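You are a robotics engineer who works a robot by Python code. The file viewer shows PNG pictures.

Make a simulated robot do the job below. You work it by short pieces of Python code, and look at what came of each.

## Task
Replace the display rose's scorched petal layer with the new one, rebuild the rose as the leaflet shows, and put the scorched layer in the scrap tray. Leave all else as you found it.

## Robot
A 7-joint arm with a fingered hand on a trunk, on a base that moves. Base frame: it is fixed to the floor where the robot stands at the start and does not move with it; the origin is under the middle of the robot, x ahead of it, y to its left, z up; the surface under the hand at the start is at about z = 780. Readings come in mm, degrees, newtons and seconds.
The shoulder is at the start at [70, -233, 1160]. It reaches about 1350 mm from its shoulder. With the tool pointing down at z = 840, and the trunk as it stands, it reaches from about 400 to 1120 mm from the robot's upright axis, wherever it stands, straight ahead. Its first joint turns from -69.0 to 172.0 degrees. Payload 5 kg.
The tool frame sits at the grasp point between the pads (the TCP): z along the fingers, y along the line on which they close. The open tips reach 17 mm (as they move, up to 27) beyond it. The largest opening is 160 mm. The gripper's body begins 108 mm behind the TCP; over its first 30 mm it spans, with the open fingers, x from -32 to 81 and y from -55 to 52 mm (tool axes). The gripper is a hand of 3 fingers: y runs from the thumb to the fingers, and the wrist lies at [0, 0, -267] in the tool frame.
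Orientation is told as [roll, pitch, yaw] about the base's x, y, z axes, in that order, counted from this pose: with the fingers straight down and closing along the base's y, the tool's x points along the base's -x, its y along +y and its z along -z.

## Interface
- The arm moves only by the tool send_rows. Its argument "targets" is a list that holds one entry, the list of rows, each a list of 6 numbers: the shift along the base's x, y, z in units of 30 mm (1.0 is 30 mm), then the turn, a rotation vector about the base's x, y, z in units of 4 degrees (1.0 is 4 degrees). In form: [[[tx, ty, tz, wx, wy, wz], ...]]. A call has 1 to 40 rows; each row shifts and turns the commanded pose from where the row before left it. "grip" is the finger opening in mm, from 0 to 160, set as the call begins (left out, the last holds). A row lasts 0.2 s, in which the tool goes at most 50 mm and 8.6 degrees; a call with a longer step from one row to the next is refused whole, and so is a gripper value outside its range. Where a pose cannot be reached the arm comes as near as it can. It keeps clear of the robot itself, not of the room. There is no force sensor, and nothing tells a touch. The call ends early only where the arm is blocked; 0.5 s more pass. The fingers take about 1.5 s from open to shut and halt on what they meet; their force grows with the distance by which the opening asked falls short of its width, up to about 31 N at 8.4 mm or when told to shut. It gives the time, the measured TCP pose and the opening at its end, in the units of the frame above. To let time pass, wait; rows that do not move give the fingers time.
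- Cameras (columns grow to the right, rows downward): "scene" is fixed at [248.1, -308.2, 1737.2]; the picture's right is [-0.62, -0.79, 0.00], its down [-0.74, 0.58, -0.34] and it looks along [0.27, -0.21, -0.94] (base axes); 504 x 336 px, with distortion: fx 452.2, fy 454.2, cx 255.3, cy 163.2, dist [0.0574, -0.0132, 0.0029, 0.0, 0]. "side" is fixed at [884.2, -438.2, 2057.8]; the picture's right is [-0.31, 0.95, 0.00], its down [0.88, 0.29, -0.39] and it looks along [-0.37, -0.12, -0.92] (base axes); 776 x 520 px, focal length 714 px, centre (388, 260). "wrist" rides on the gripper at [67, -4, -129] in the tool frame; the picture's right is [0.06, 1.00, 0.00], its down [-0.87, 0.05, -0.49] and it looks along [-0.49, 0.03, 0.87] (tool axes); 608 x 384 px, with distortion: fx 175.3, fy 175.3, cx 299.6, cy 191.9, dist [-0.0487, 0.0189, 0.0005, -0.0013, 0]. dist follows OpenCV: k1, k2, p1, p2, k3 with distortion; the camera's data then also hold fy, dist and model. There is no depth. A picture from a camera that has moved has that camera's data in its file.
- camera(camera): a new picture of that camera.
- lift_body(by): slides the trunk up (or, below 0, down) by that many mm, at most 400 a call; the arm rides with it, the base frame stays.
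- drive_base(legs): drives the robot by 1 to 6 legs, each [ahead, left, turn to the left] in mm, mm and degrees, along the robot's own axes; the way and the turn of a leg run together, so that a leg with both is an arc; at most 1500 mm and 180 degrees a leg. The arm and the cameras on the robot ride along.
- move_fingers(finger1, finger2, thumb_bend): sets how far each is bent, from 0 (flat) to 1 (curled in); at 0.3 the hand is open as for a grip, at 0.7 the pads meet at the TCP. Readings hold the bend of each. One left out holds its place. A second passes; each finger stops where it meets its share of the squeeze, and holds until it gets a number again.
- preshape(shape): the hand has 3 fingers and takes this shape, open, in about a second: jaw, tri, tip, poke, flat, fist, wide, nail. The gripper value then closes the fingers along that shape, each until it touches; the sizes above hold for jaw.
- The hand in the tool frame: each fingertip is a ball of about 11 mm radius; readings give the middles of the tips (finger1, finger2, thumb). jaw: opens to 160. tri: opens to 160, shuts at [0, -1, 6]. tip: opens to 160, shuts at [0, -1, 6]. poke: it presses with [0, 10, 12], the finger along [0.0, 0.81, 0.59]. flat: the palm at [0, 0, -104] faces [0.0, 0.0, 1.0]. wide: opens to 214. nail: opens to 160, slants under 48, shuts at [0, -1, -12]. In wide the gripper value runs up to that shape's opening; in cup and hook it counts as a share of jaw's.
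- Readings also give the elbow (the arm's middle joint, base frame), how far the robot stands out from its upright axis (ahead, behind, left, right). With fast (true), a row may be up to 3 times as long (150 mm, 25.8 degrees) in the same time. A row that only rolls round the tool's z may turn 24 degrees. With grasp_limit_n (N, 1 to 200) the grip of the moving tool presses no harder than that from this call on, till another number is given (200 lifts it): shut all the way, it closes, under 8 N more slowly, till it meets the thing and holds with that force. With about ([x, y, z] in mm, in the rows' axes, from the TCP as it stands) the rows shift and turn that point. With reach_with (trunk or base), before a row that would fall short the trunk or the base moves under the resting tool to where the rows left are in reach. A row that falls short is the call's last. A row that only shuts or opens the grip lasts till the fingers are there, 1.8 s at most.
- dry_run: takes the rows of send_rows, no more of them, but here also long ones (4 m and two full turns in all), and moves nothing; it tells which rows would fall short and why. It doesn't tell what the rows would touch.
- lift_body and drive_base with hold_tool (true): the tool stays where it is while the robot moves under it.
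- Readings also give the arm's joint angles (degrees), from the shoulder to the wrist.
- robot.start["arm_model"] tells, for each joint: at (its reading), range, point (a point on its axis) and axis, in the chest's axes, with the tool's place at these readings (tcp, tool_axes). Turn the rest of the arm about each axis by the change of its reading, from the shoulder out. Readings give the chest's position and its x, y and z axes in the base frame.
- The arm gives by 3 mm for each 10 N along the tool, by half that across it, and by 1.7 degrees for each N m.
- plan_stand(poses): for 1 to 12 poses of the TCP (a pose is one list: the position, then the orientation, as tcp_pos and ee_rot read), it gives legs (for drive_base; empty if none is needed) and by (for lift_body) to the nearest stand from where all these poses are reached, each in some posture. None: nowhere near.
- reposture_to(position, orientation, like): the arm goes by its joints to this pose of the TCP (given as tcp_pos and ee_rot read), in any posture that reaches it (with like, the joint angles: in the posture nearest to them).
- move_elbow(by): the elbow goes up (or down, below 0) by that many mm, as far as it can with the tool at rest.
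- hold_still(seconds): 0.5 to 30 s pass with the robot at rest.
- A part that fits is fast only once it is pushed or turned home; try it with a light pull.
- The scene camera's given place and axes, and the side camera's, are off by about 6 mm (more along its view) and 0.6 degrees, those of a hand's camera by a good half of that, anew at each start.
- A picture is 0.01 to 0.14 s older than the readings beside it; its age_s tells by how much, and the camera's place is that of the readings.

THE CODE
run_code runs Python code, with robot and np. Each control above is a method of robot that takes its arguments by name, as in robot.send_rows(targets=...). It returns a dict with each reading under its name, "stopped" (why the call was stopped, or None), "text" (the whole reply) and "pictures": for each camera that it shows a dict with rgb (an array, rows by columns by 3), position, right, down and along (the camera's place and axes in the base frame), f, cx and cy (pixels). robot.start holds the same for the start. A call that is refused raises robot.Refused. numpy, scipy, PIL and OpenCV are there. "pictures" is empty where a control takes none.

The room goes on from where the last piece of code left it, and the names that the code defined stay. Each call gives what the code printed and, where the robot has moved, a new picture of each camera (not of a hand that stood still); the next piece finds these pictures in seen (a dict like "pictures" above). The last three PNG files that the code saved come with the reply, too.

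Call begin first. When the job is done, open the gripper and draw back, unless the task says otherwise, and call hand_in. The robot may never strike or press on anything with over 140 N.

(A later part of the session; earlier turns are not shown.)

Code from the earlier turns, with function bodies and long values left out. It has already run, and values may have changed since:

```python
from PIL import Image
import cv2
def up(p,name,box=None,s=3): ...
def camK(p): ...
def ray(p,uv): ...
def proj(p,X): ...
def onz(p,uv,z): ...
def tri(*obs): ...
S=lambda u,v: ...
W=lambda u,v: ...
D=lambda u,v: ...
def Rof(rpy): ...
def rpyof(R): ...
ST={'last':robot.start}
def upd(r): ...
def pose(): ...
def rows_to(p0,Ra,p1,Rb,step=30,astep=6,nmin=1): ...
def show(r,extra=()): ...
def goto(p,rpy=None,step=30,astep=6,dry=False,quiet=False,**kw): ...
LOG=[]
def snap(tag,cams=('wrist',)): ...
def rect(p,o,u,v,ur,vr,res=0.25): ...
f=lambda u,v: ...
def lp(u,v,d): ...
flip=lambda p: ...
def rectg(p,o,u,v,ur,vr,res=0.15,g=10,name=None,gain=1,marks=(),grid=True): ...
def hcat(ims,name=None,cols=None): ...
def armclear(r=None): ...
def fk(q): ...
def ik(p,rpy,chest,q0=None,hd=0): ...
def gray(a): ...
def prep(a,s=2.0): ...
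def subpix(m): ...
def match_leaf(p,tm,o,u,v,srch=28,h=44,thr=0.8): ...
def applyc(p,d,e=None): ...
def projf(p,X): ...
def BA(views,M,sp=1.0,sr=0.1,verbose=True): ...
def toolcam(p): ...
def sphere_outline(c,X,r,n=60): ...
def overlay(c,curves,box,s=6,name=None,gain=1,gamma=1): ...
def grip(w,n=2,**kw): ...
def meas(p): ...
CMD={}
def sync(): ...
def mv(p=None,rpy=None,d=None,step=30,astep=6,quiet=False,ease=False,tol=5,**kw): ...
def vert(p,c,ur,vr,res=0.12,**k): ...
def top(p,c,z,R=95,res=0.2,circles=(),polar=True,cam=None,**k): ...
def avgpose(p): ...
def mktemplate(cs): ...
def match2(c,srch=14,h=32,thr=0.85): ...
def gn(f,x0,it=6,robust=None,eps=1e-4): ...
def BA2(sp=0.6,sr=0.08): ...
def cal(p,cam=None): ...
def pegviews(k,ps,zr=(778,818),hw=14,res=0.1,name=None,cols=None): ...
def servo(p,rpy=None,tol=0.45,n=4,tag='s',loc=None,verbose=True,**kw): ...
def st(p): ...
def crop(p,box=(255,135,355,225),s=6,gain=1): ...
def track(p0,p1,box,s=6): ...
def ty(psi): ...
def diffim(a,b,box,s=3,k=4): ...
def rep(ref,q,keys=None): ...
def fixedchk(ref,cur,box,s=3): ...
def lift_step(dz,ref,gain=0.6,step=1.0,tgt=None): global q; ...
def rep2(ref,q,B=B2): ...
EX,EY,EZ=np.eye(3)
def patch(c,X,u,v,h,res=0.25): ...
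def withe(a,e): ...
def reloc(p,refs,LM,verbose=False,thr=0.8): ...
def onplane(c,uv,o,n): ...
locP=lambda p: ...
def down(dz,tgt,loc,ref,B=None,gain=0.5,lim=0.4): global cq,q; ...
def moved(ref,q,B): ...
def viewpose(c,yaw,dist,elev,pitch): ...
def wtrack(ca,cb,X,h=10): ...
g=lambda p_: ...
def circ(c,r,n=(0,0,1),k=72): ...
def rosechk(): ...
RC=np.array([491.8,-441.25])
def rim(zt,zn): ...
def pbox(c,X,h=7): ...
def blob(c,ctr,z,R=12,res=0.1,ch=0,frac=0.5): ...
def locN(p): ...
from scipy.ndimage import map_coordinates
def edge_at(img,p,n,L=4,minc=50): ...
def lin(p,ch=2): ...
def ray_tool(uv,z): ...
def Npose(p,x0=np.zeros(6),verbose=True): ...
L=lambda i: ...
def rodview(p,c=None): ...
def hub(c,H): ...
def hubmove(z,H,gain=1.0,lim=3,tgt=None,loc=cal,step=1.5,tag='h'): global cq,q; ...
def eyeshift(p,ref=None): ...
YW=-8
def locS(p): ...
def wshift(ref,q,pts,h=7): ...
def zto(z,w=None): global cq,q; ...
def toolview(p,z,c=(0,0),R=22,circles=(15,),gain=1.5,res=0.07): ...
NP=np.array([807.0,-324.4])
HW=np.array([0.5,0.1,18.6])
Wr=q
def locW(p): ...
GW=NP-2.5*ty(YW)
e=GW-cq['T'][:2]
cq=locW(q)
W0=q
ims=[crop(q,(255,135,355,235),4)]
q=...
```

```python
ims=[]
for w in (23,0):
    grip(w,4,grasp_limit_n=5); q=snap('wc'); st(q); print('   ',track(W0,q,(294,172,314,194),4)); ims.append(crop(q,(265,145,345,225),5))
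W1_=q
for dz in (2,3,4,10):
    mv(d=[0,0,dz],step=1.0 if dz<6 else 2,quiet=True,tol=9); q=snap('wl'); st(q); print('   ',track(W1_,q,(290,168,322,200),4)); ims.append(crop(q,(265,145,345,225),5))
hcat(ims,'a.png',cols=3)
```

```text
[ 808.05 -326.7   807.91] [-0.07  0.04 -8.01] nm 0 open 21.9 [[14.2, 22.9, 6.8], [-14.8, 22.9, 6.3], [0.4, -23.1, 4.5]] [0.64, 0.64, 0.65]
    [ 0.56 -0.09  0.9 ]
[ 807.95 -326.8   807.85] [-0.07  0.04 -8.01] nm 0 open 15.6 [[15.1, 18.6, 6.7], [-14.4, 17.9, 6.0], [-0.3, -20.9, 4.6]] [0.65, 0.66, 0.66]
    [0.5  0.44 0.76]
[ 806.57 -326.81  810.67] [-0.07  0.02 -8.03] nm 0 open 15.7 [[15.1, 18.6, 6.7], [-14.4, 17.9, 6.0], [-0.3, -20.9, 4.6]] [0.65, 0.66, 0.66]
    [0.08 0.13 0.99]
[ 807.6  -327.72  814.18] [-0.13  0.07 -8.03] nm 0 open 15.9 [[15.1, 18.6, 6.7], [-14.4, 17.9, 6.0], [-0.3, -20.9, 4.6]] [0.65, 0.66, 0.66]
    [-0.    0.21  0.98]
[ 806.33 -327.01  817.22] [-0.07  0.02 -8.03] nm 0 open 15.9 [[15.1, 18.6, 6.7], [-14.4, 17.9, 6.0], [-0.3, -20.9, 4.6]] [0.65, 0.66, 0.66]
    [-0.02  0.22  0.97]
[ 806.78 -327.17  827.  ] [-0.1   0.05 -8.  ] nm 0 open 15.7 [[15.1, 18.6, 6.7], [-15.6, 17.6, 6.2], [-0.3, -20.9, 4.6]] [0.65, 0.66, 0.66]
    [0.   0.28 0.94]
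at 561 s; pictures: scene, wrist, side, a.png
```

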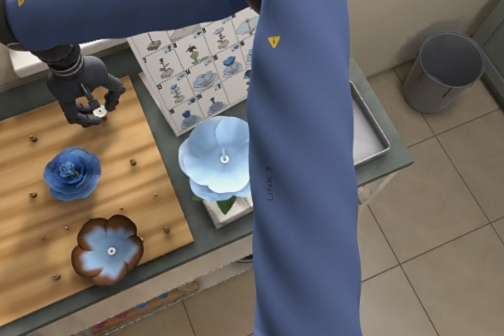

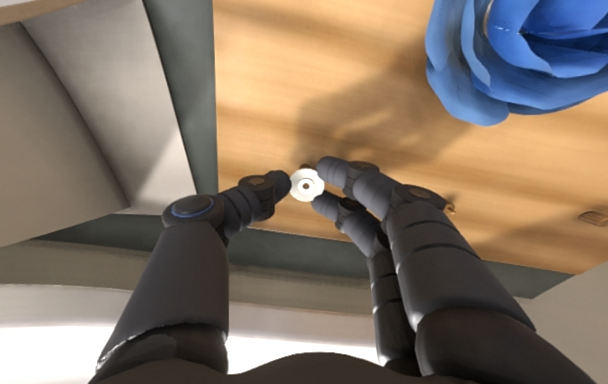

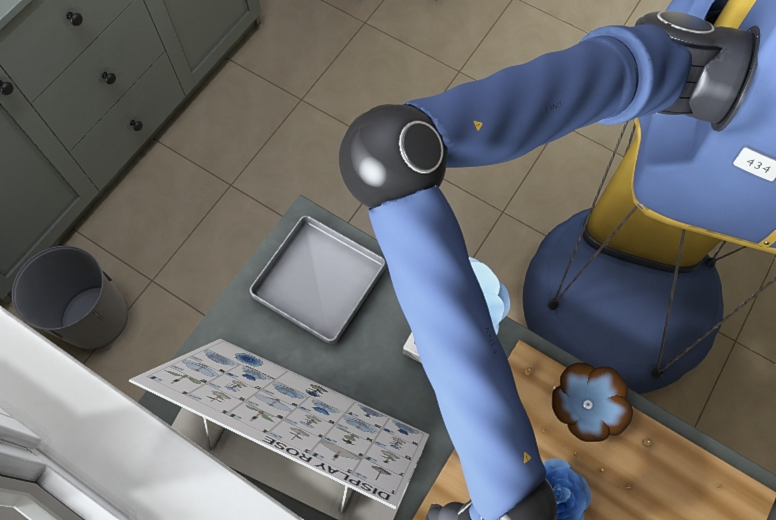

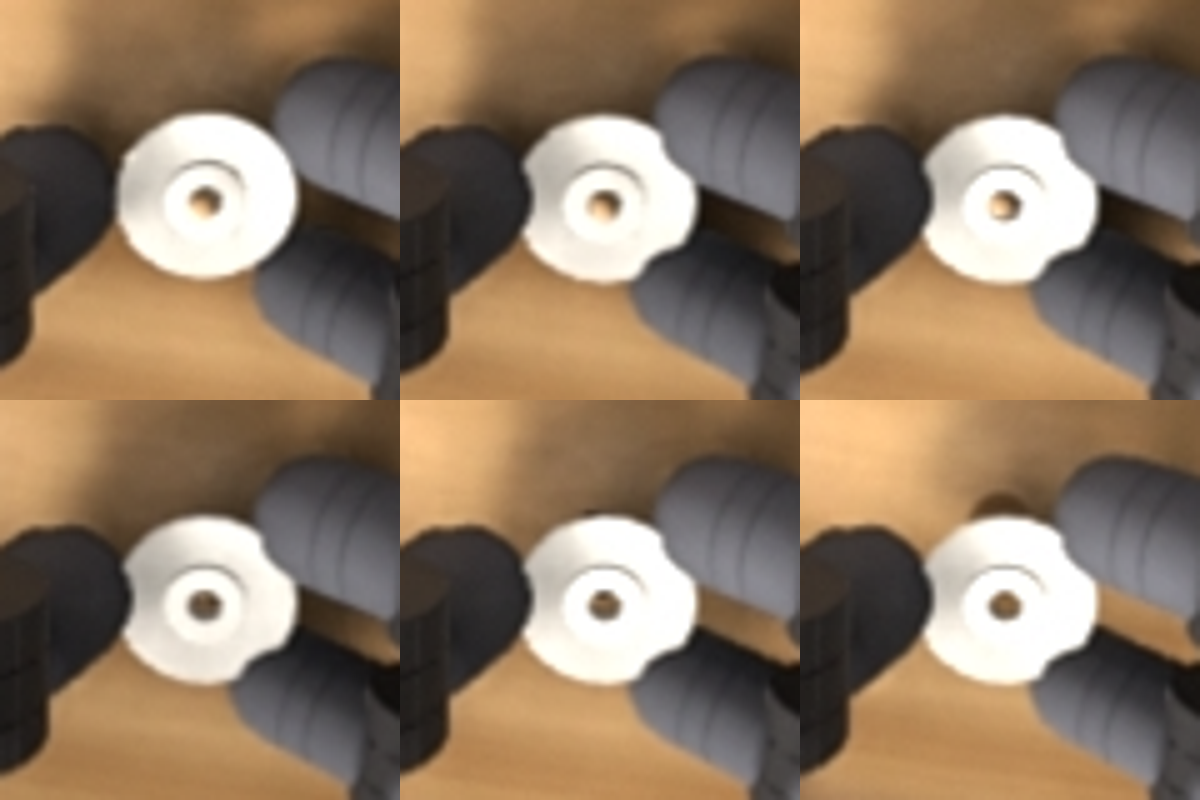

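```python
W2_=q
def rimfit(p,c,z,arcs,ch=2,res=0.1,R=20):
    tc=toolcam(p); a=rect(tc,np.array([c[0],c[1],z],float),EX*1.0,EY*1.0,(-R,R),(-R,R),res).astype(float)[...,ch]
    P=[]; rr=np.arange(11.5,18.5,0.05)
    for t in np.radians(np.concatenate([np.arange(*ar,4) for ar in arcs])):
        x=rr*np.cos(t);y=rr*np.sin(t); v=map_coordinates(a,[(R-y)/res,(x+R)/res],order=1)
        th=(v[:20].mean()+v[-20:].mean())/2; k=np.where(v<th)[0][0]; P.append([x[k],y[k]])
    P=np.array(P); s=np.linalg.lstsq(np.c_[2*P,np.ones(len(P))],(P**2).sum(1),rcond=None)[0]
    return (np.array(c)+s[:2]).round(2),round(np.sqrt(s[2]+s[:2]@s[:2]),2)
ARC=[(-50,10),(80,100),(175,230)]
print(rimfit(W0,(0,3.5),4.4,ARC),rimfit(W1_,(0,3.8),4.4,ARC),rimfit(W2_,(0,3.8),4.4,ARC))
hcat([toolview(W0,4.4,(0.3,3.4),circles=(14.7,),gain=1),toolview(W2_,4.4,(0,3.8),circles=(14.7,),gain=1),toolview(W2_,2.9,(0,3.8),circles=(3,6.5),gain=1)],'a.png')
mv(d=[-3,15,40],step=8,ease=True,quiet=True,tol=9)
mv([790,-300,980],step=20,ease=True,quiet=True)
mv([690,-310,1075],[0,0,5],step=22,ease=True,quiet=True)
mv([560,-400,1075],[0,0,10],step=22,ease=True); q=snap('wr'); st(q); print(rimfit(q,(0,3.8),4.4,ARC)); W3_=q
hcat([top(q,RC,1033,12,0.05,circles=(2.2,),polar=False),toolview(q,4.4,(0,3.8),circles=(14.7,),gain=1)],'b.png')
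```

```text
(array([1.28, 3.04]), np.float64(14.74)) (array([0.87, 3.34]), np.float64(14.91)) (array([0.59, 3.53]), np.float64(14.94))
t 572.2 cmd [ 560. -400. 1075.] err [-1.7  1.  -2.2] [ 0.1   0.02 -0.3 ] open 0.0 J [-16.3, 130.3, 29.9, 126.2, -71.0, 34.7, 49.0]
[ 558.55 -398.25 1072.62] [0.07 0.03 9.66] nm 70 open 0.0 [[15.7, 5.7, 5.5], [-14.8, 5.2, 5.0], [0.3, -6.9, 4.2]] [0.72, 0.72, 0.7]
(array([0.53, 6.7 ]), np.float64(13.77))
at 572 s; pictures: scene, wrist, side, a.png, b.png
```

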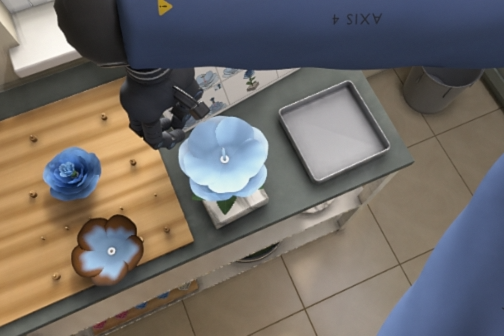

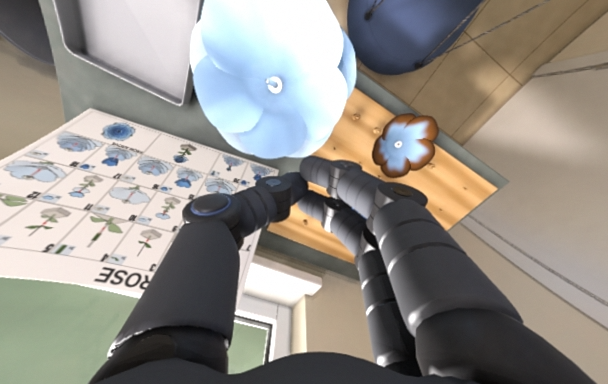

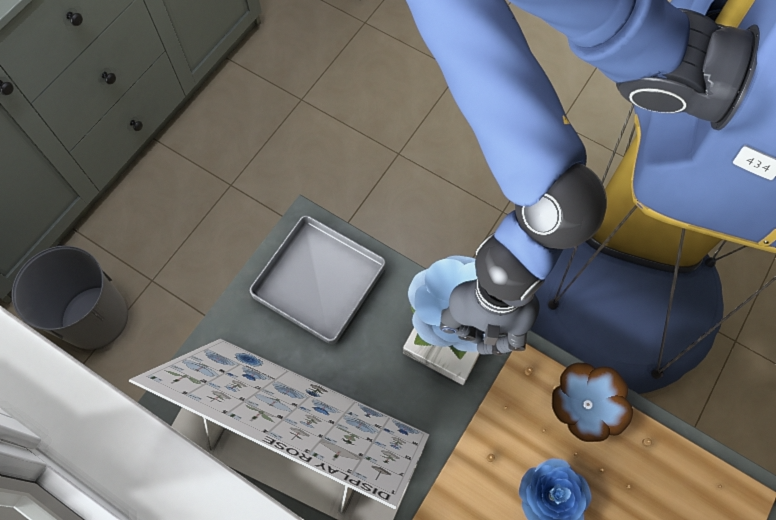

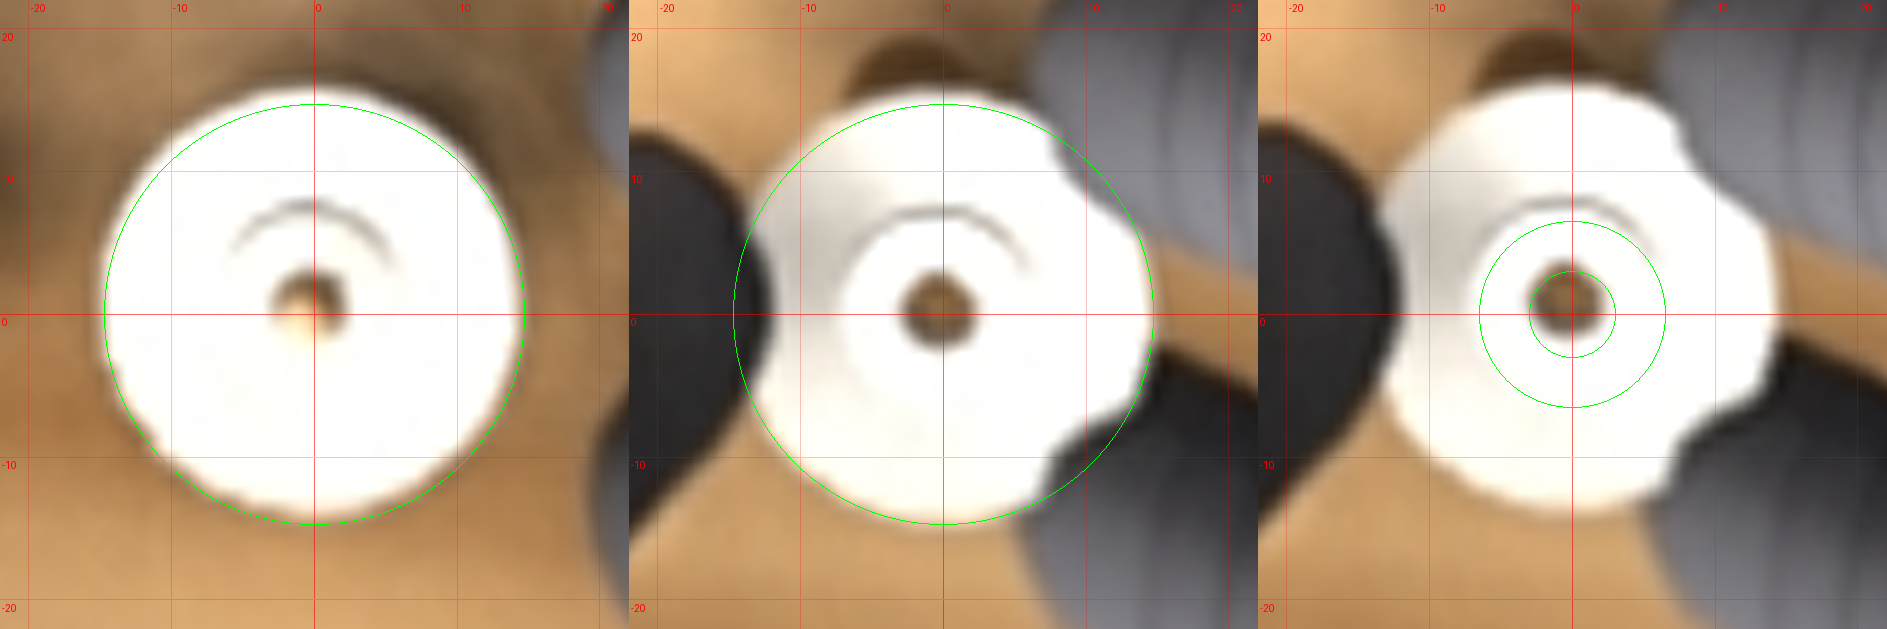

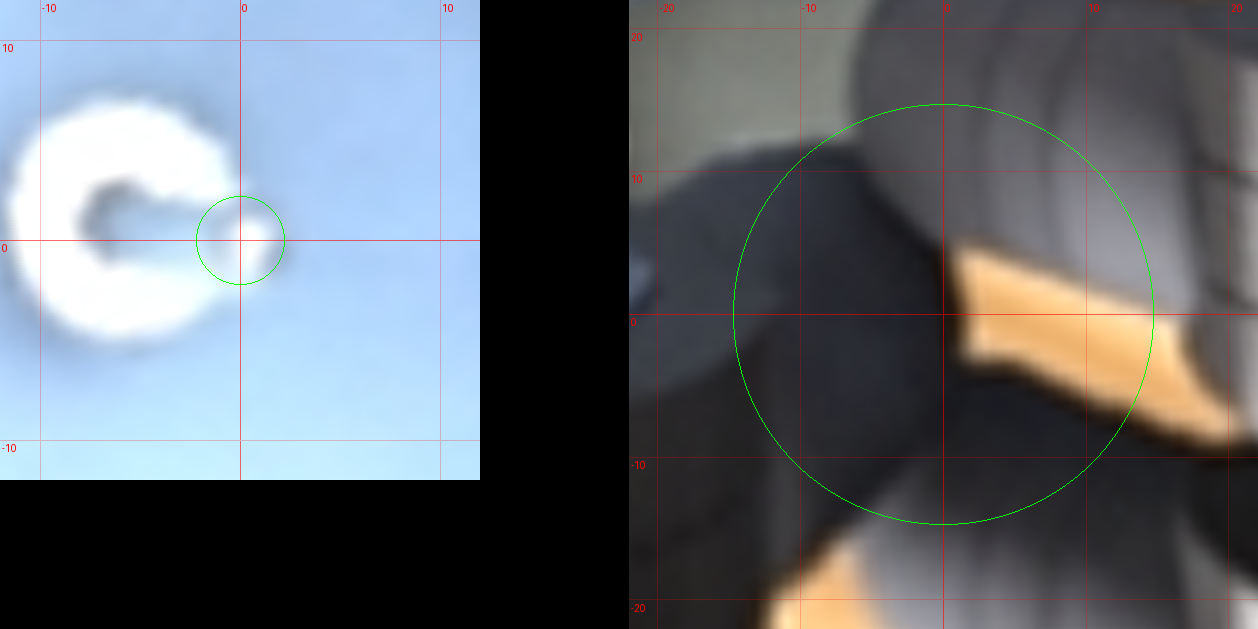

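```python
pp=snap('lost',('scene','side','wrist'))
up(pp['scene'],'a.png',(0,0,504,336),3)
Image.fromarray(pp['side']['rgb']).resize((1552,1040),Image.BICUBIC).save('b.png')
Image.fromarray(pp['wrist']['rgb']).resize((1520,960),Image.BICUBIC).save('c.png')
```

```text
at 573 s; pictures: a.png, b.png, c.png
```

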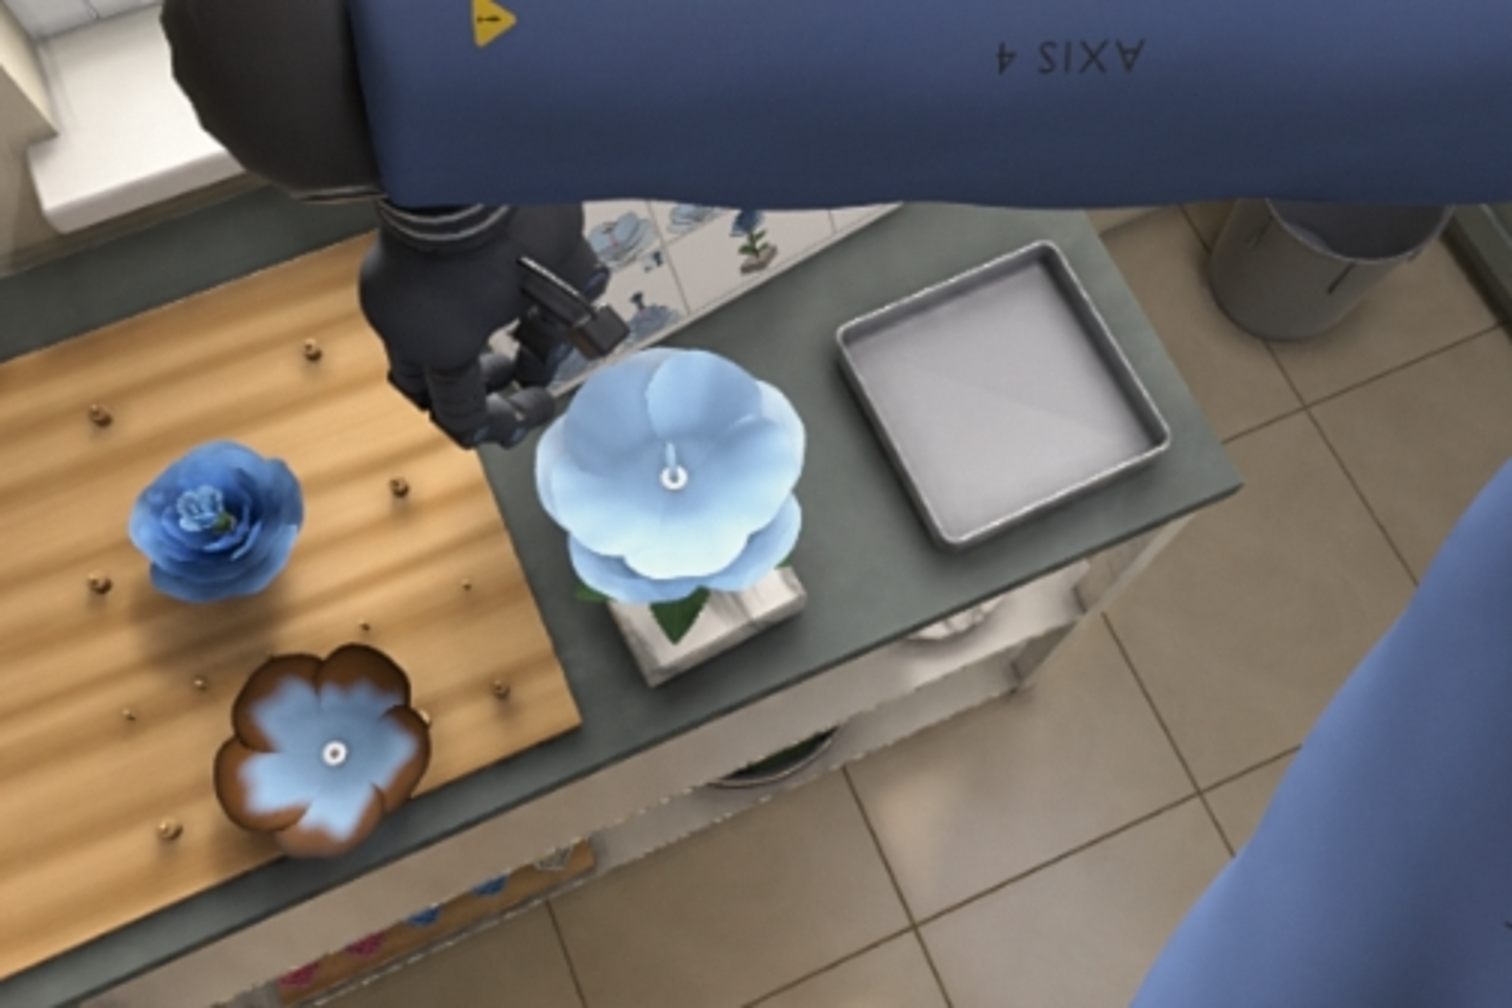

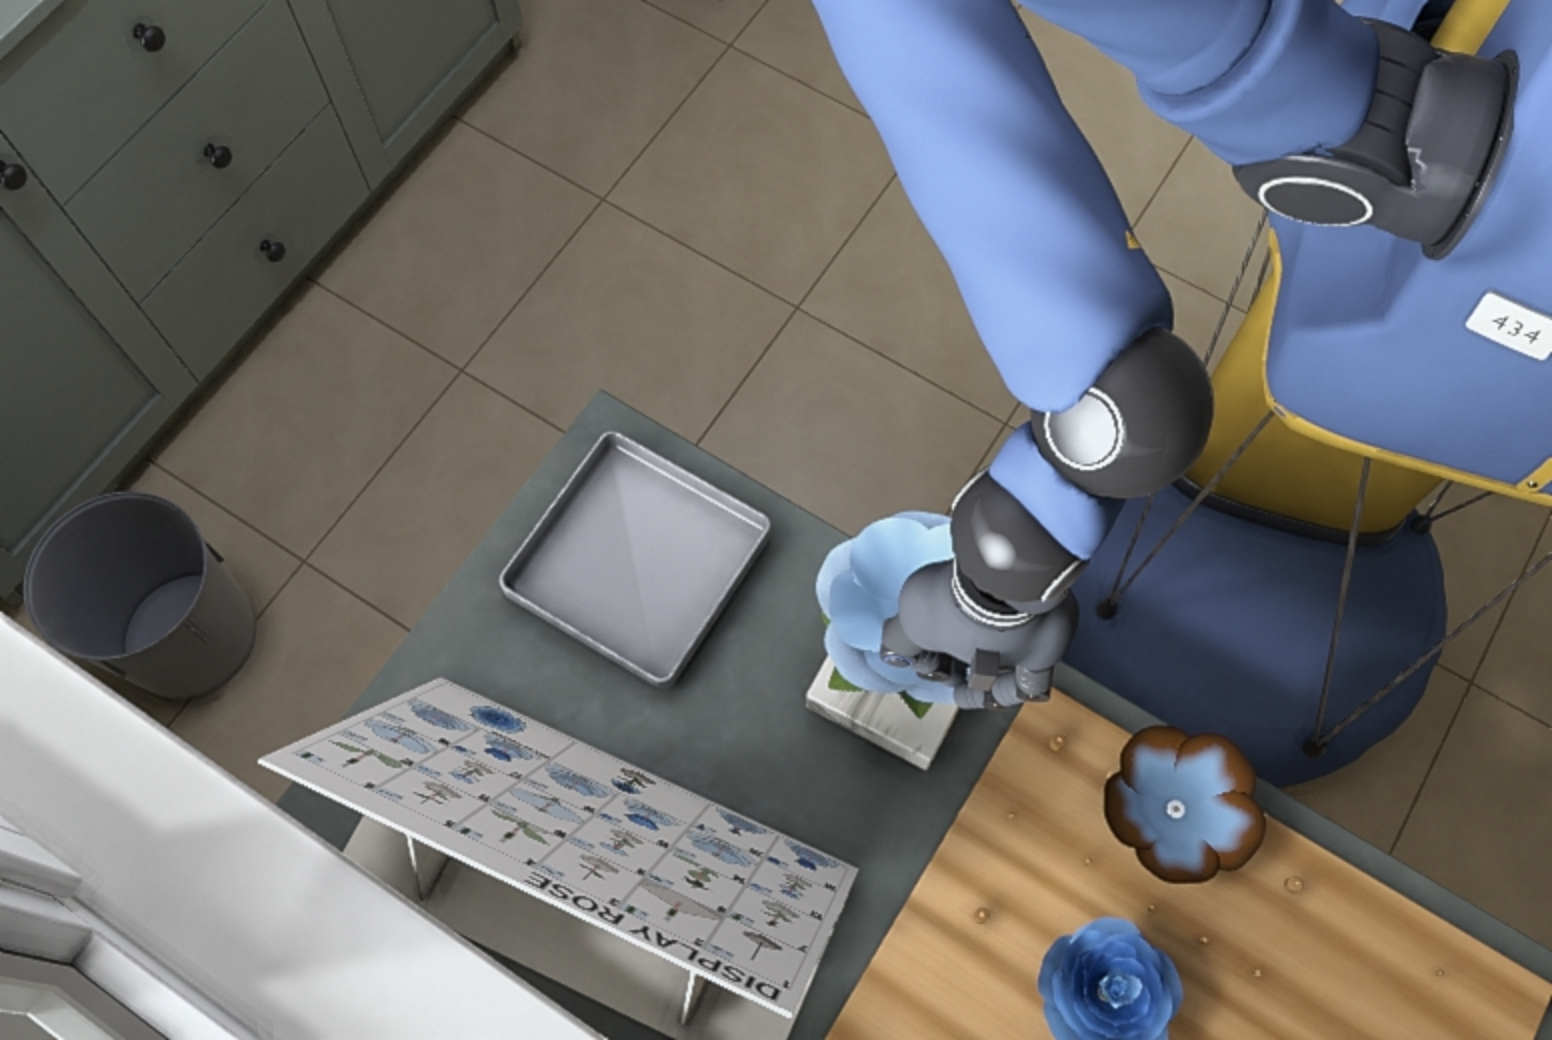

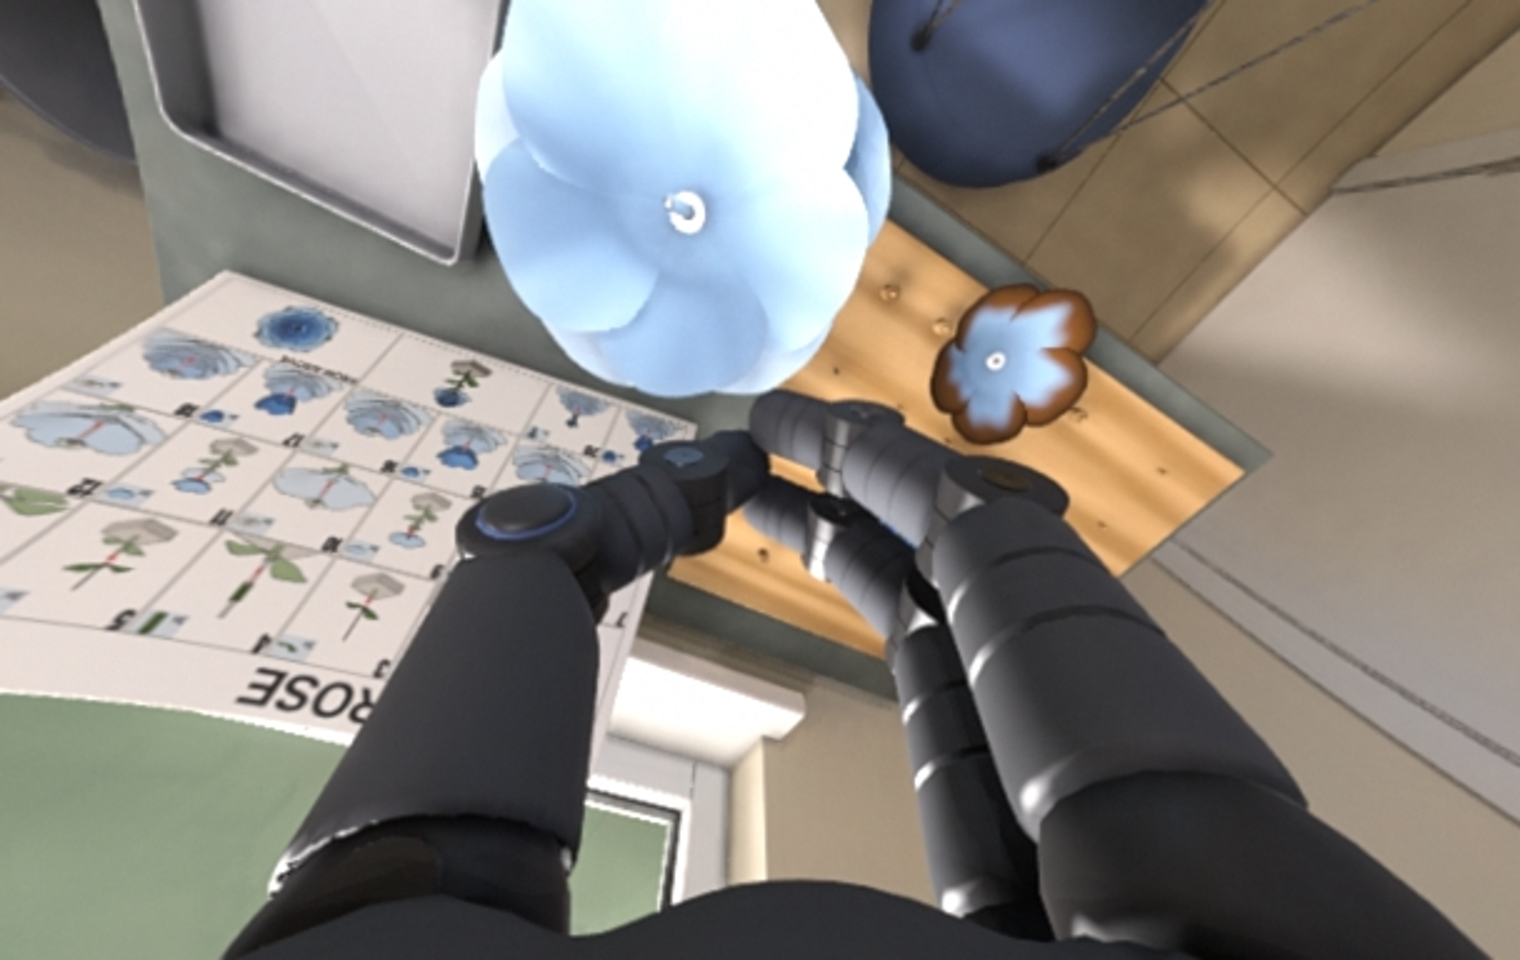

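```python
mv([690,-300,1075],[0,0,0],step=30,ease=True,quiet=True); s1=snap('srch',('wrist','side','scene'))
mv([780,-290,960],[0,0,-10],step=25,ease=True,quiet=True); s2=snap('srch',('wrist','side','scene'))
Image.fromarray(s1['wrist']['rgb']).resize((1520,960),Image.BICUBIC).save('a.png')
Image.fromarray(s2['wrist']['rgb']).resize((1520,960),Image.BICUBIC).save('b.png')
up(s2['scene'],'c.png',(0,0,504,336),3)
```

```text
at 579 s; pictures: scene, wrist, side, a.png, b.png, c.png
```

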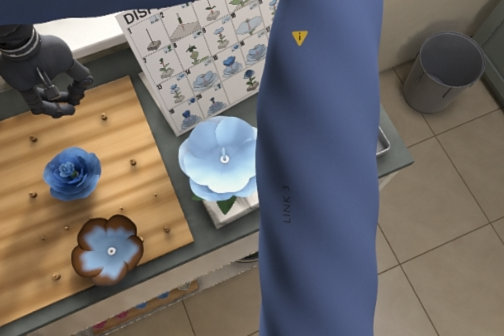

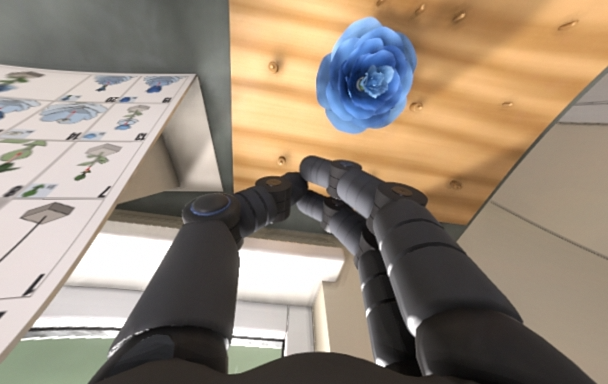

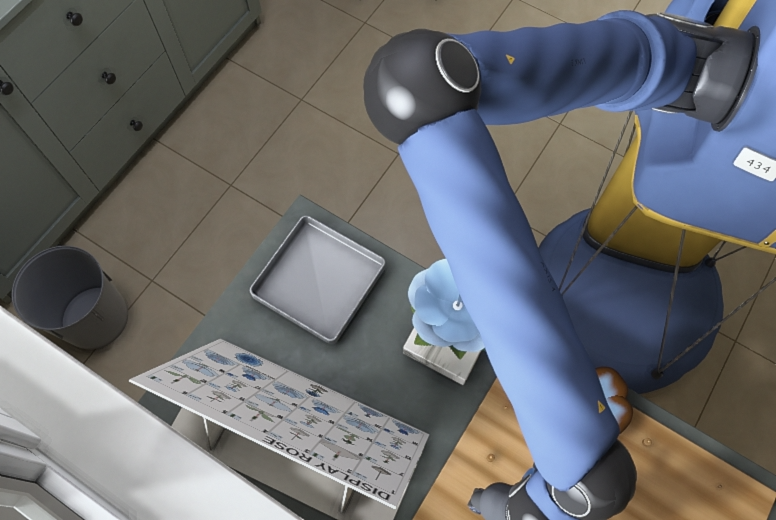

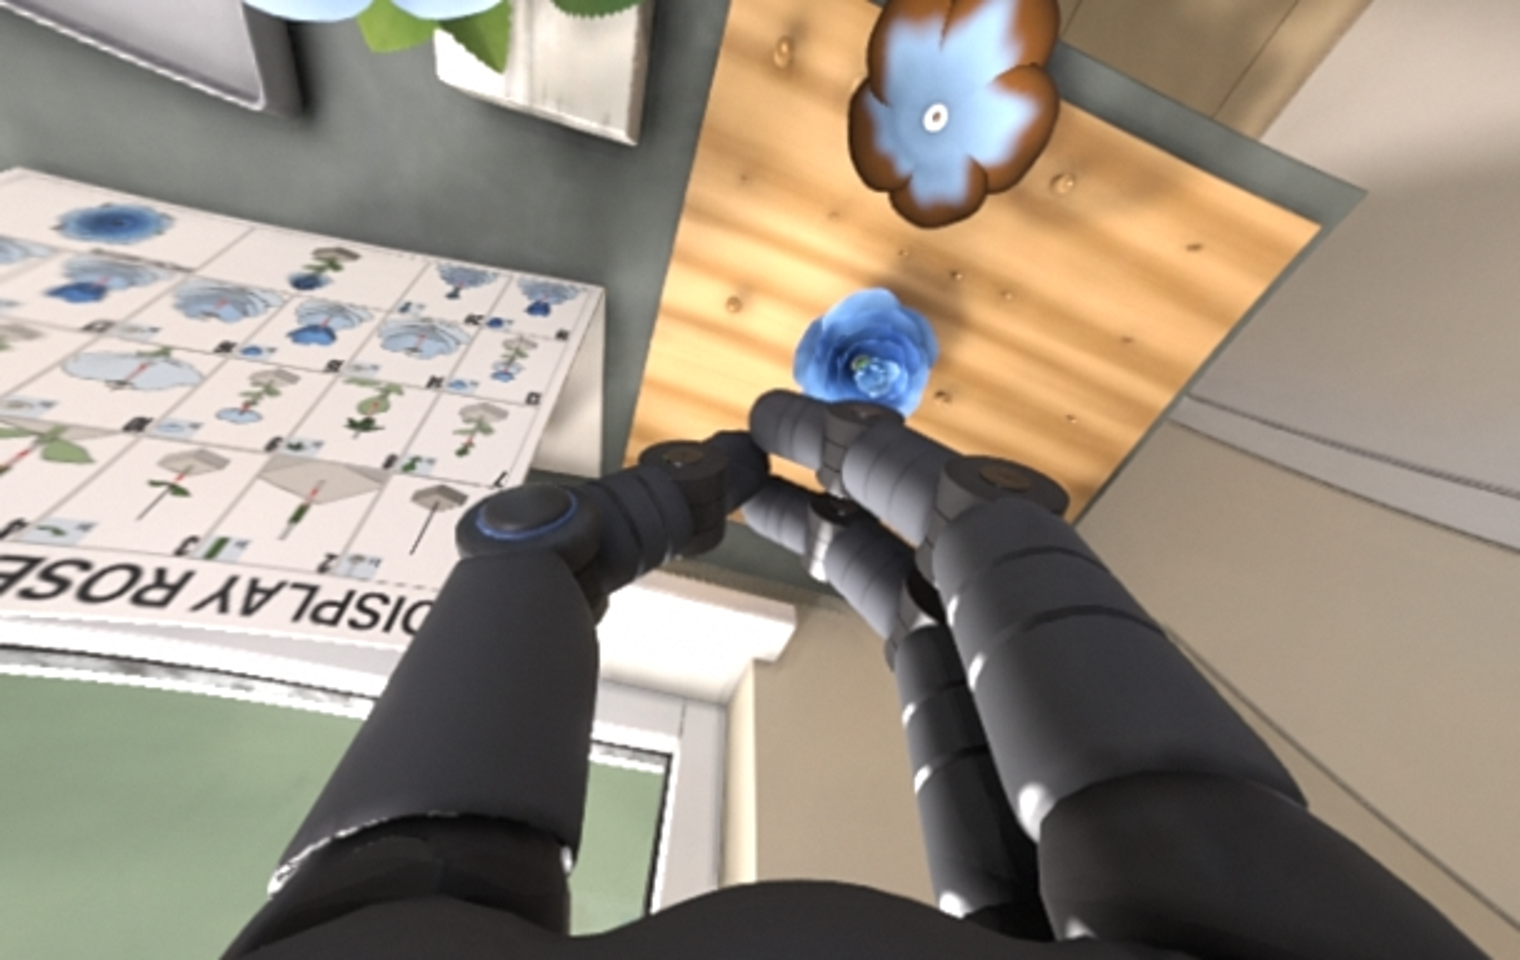

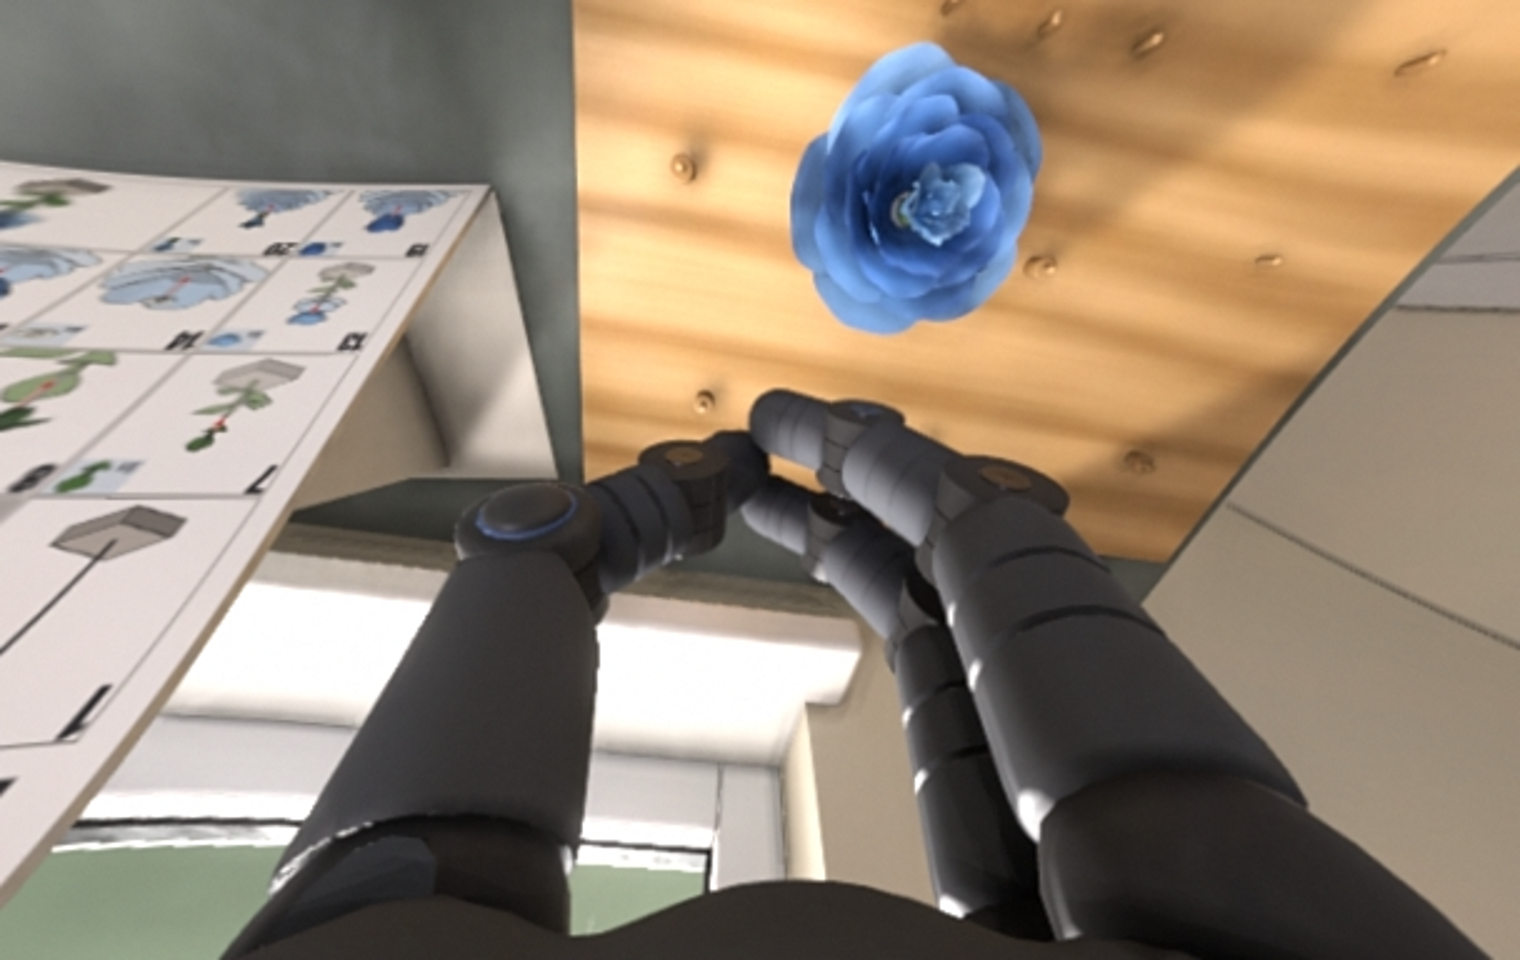

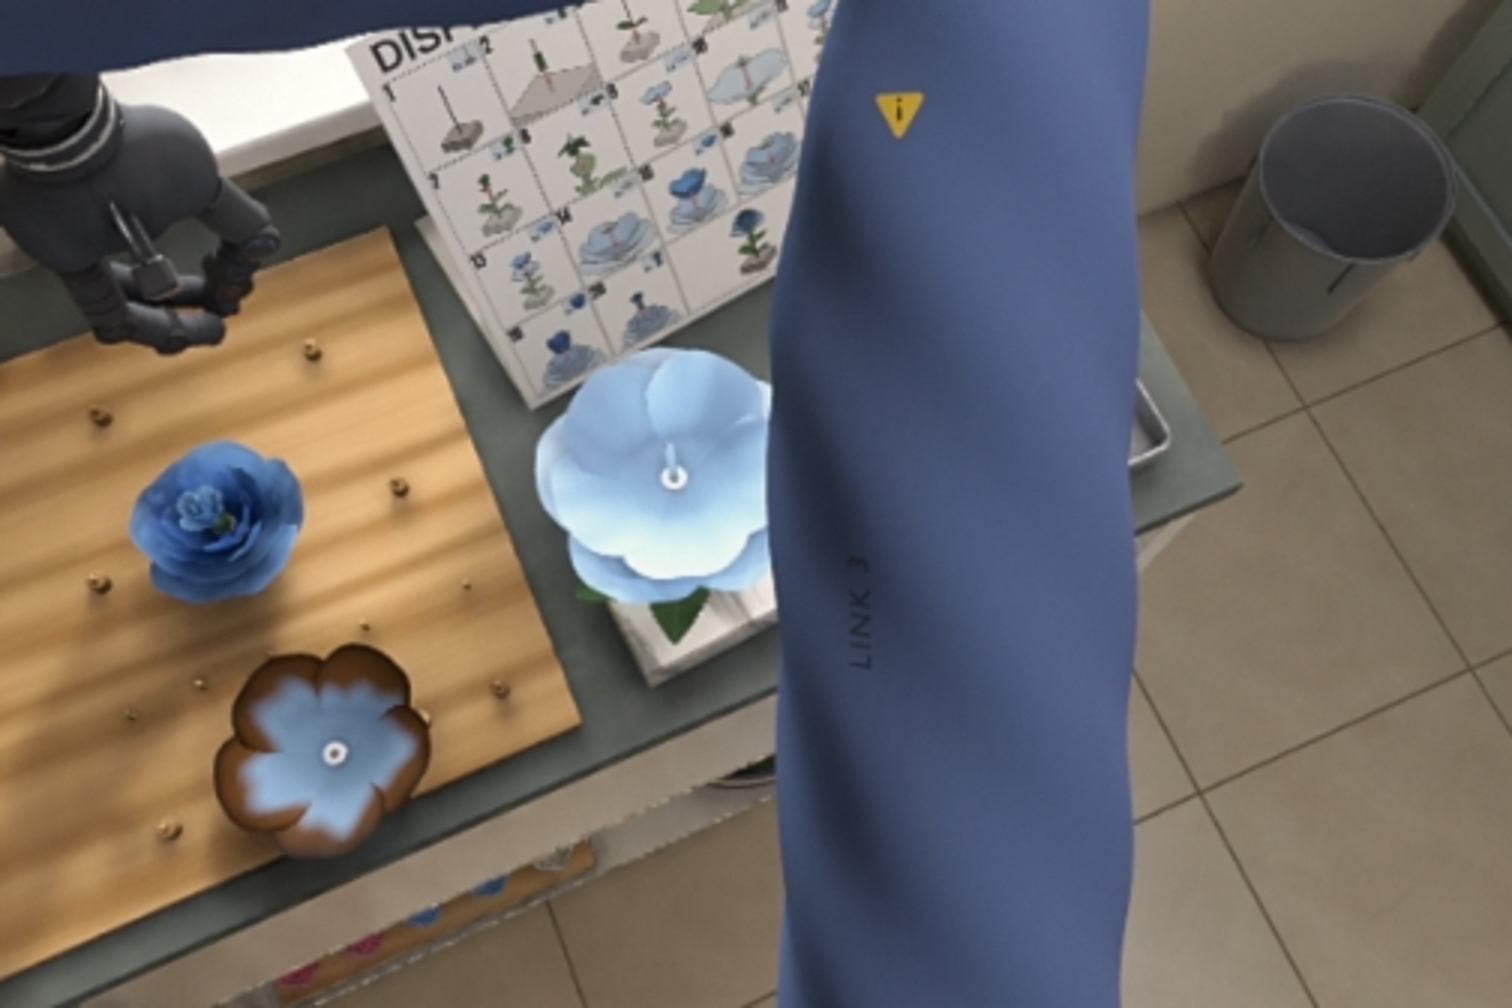

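```python
def newspots(cam,news,olds,thr=28):
    f=lambda p:cv2.GaussianBlur(gray(p['rgb']).astype(np.float32),(0,0),0.7)
    outs=[]
    for n in news:
        g=f(n); D=[]
        for o in olds:
            h=f(o); k=np.median((g+1)/(h+1)); D.append(np.abs(g-h*k))
        outs.append(np.min(D,0))
    return outs
i_lost=[i for i,p in enumerate(LOG) if p['tag']=='lost'][0]
for cam,nm in (('side','a.png'),('scene','b.png')):
    olds=[p for p in LOG[:i_lost] if p['cam']==cam]; print(cam,len(olds))
    news=[p for p in LOG[i_lost:] if p['cam']==cam]
    o=newspots(cam,news,olds)
    m=np.min(o,0); m2=np.median(o,0)
    im=np.clip(np.stack([m2*5,m*5,gray(news[1]['rgb'])*0.5],-1),0,255).astype(np.uint8)
    Image.fromarray(im).resize((1552,1040) if cam=='side' else (1512,1008),Image.NEAREST).save(nm)
```

```text
side 36
scene 16
at 579 s; pictures: a.png, b.png
```

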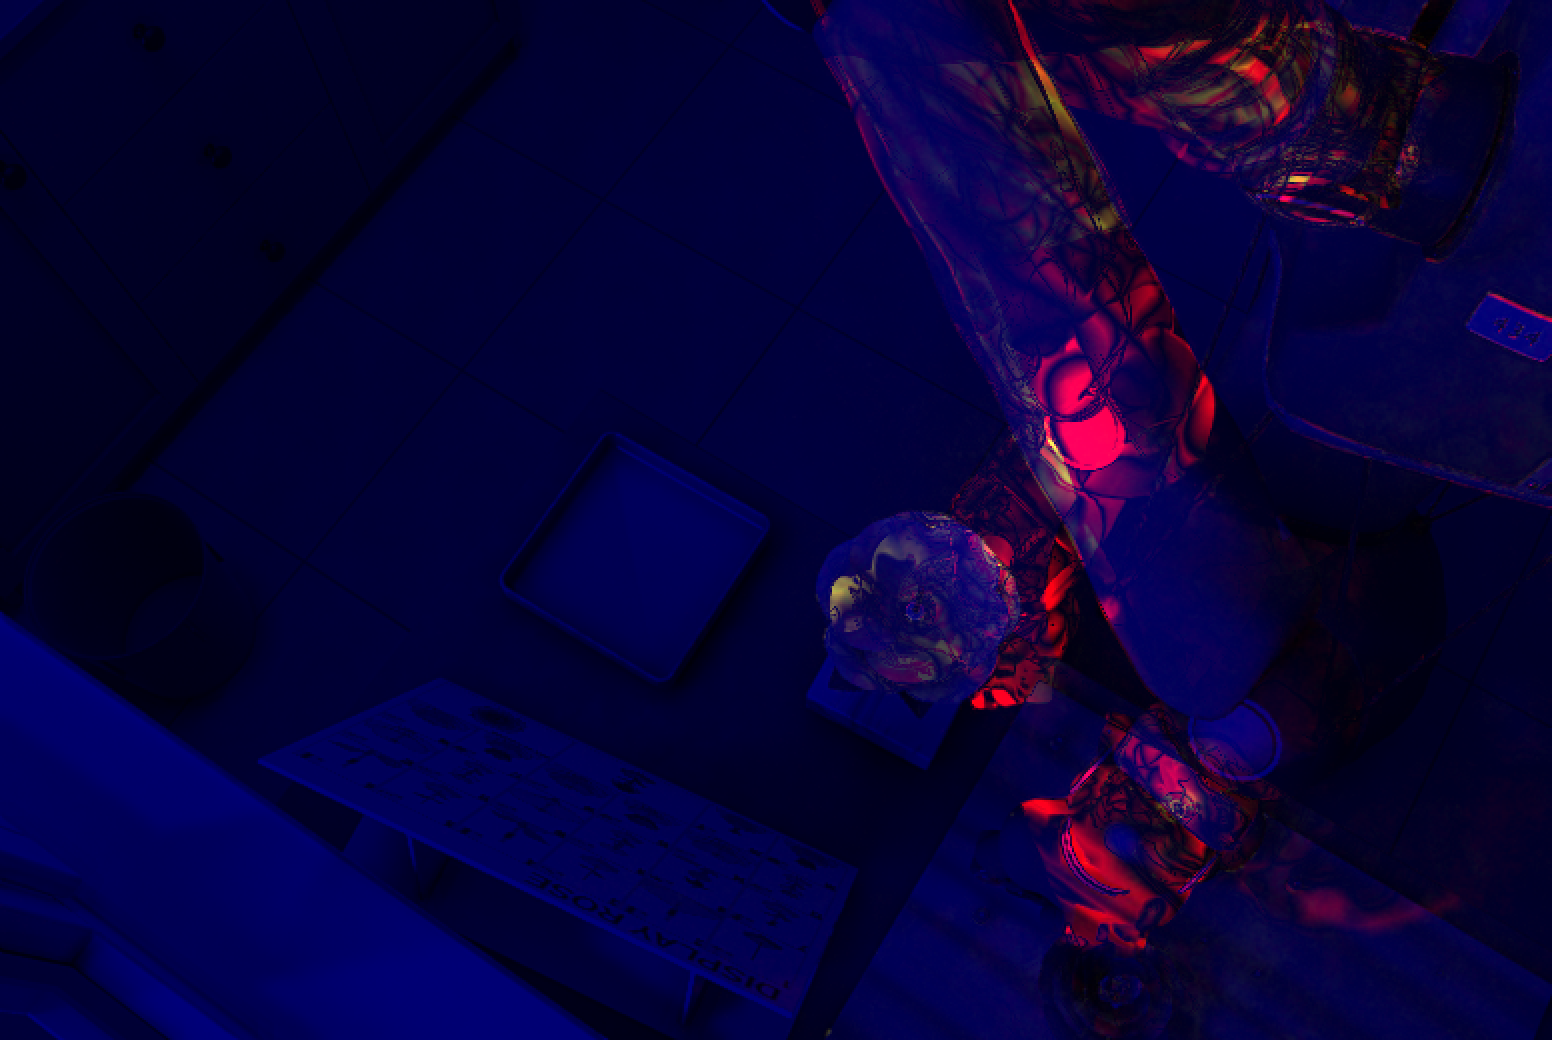

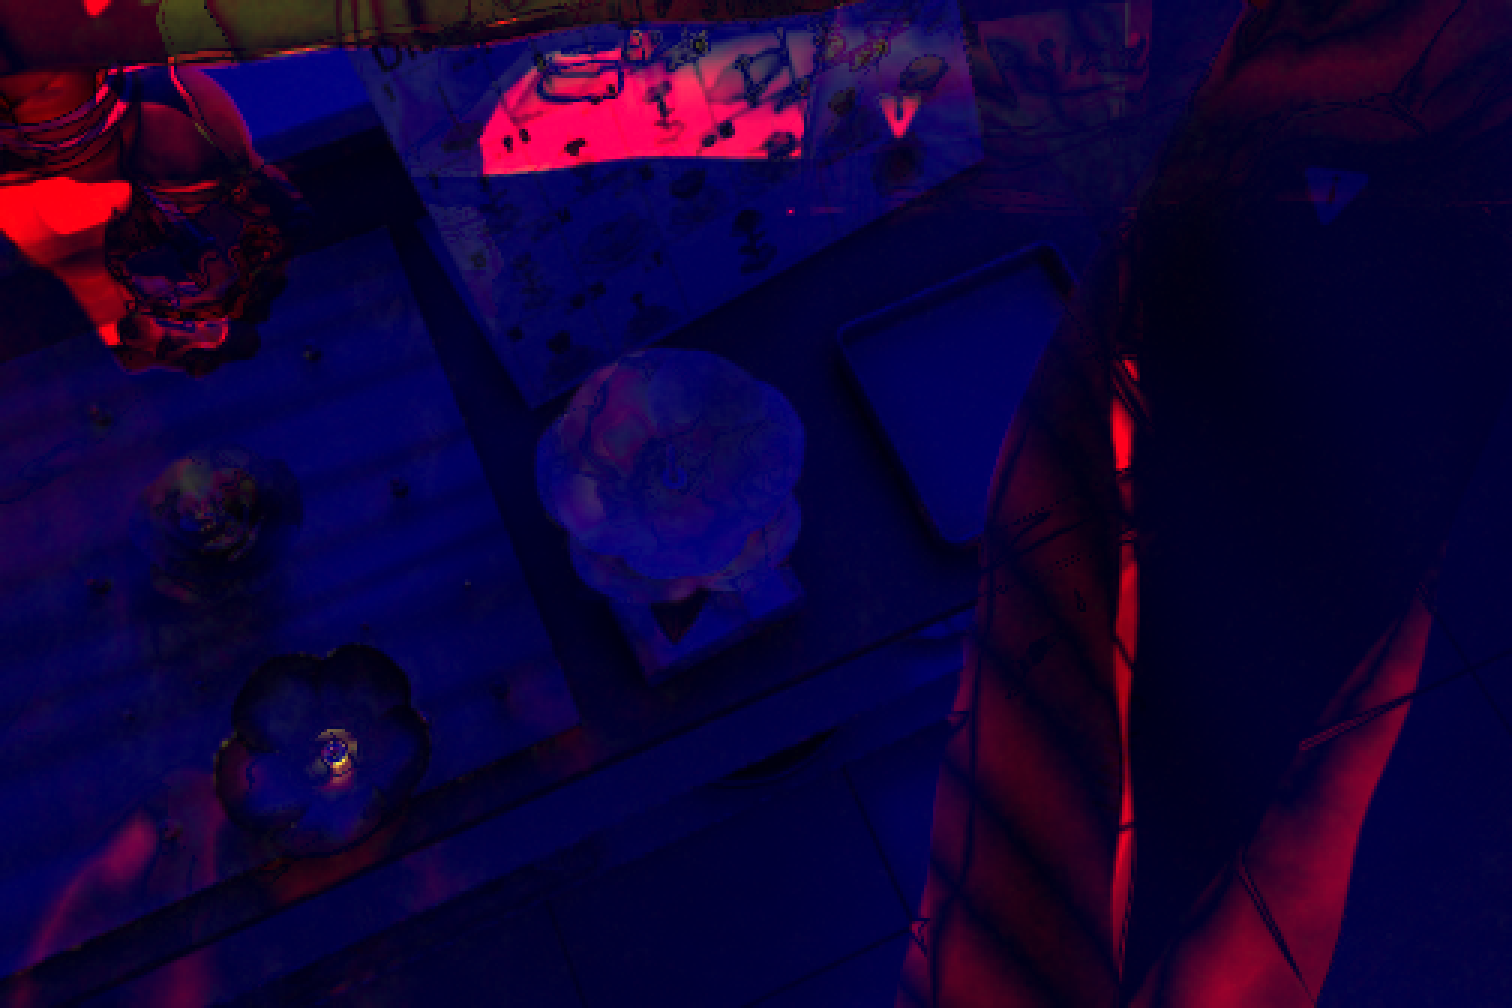

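```python
mv([790,-300,900],[0,0,-10],step=20,ease=True,quiet=True)
grip(160,10,grasp_limit_n=30); s3=snap('srch')
mv([800,-250,960],[0,0,45],step=20,ease=True,quiet=True); s4=snap('srch')
mv([800,-200,980],[0,0,90],step=20,ease=True,quiet=True); s5=snap('srch')
for s,n in ((s3,'a.png'),(s4,'b.png'),(s5,'c.png')): Image.fromarray(s['rgb']).resize((1520,960),Image.BICUBIC).save(n)
```

```text
at 590 s; pictures: scene, wrist, side, a.png, b.png, c.png
```

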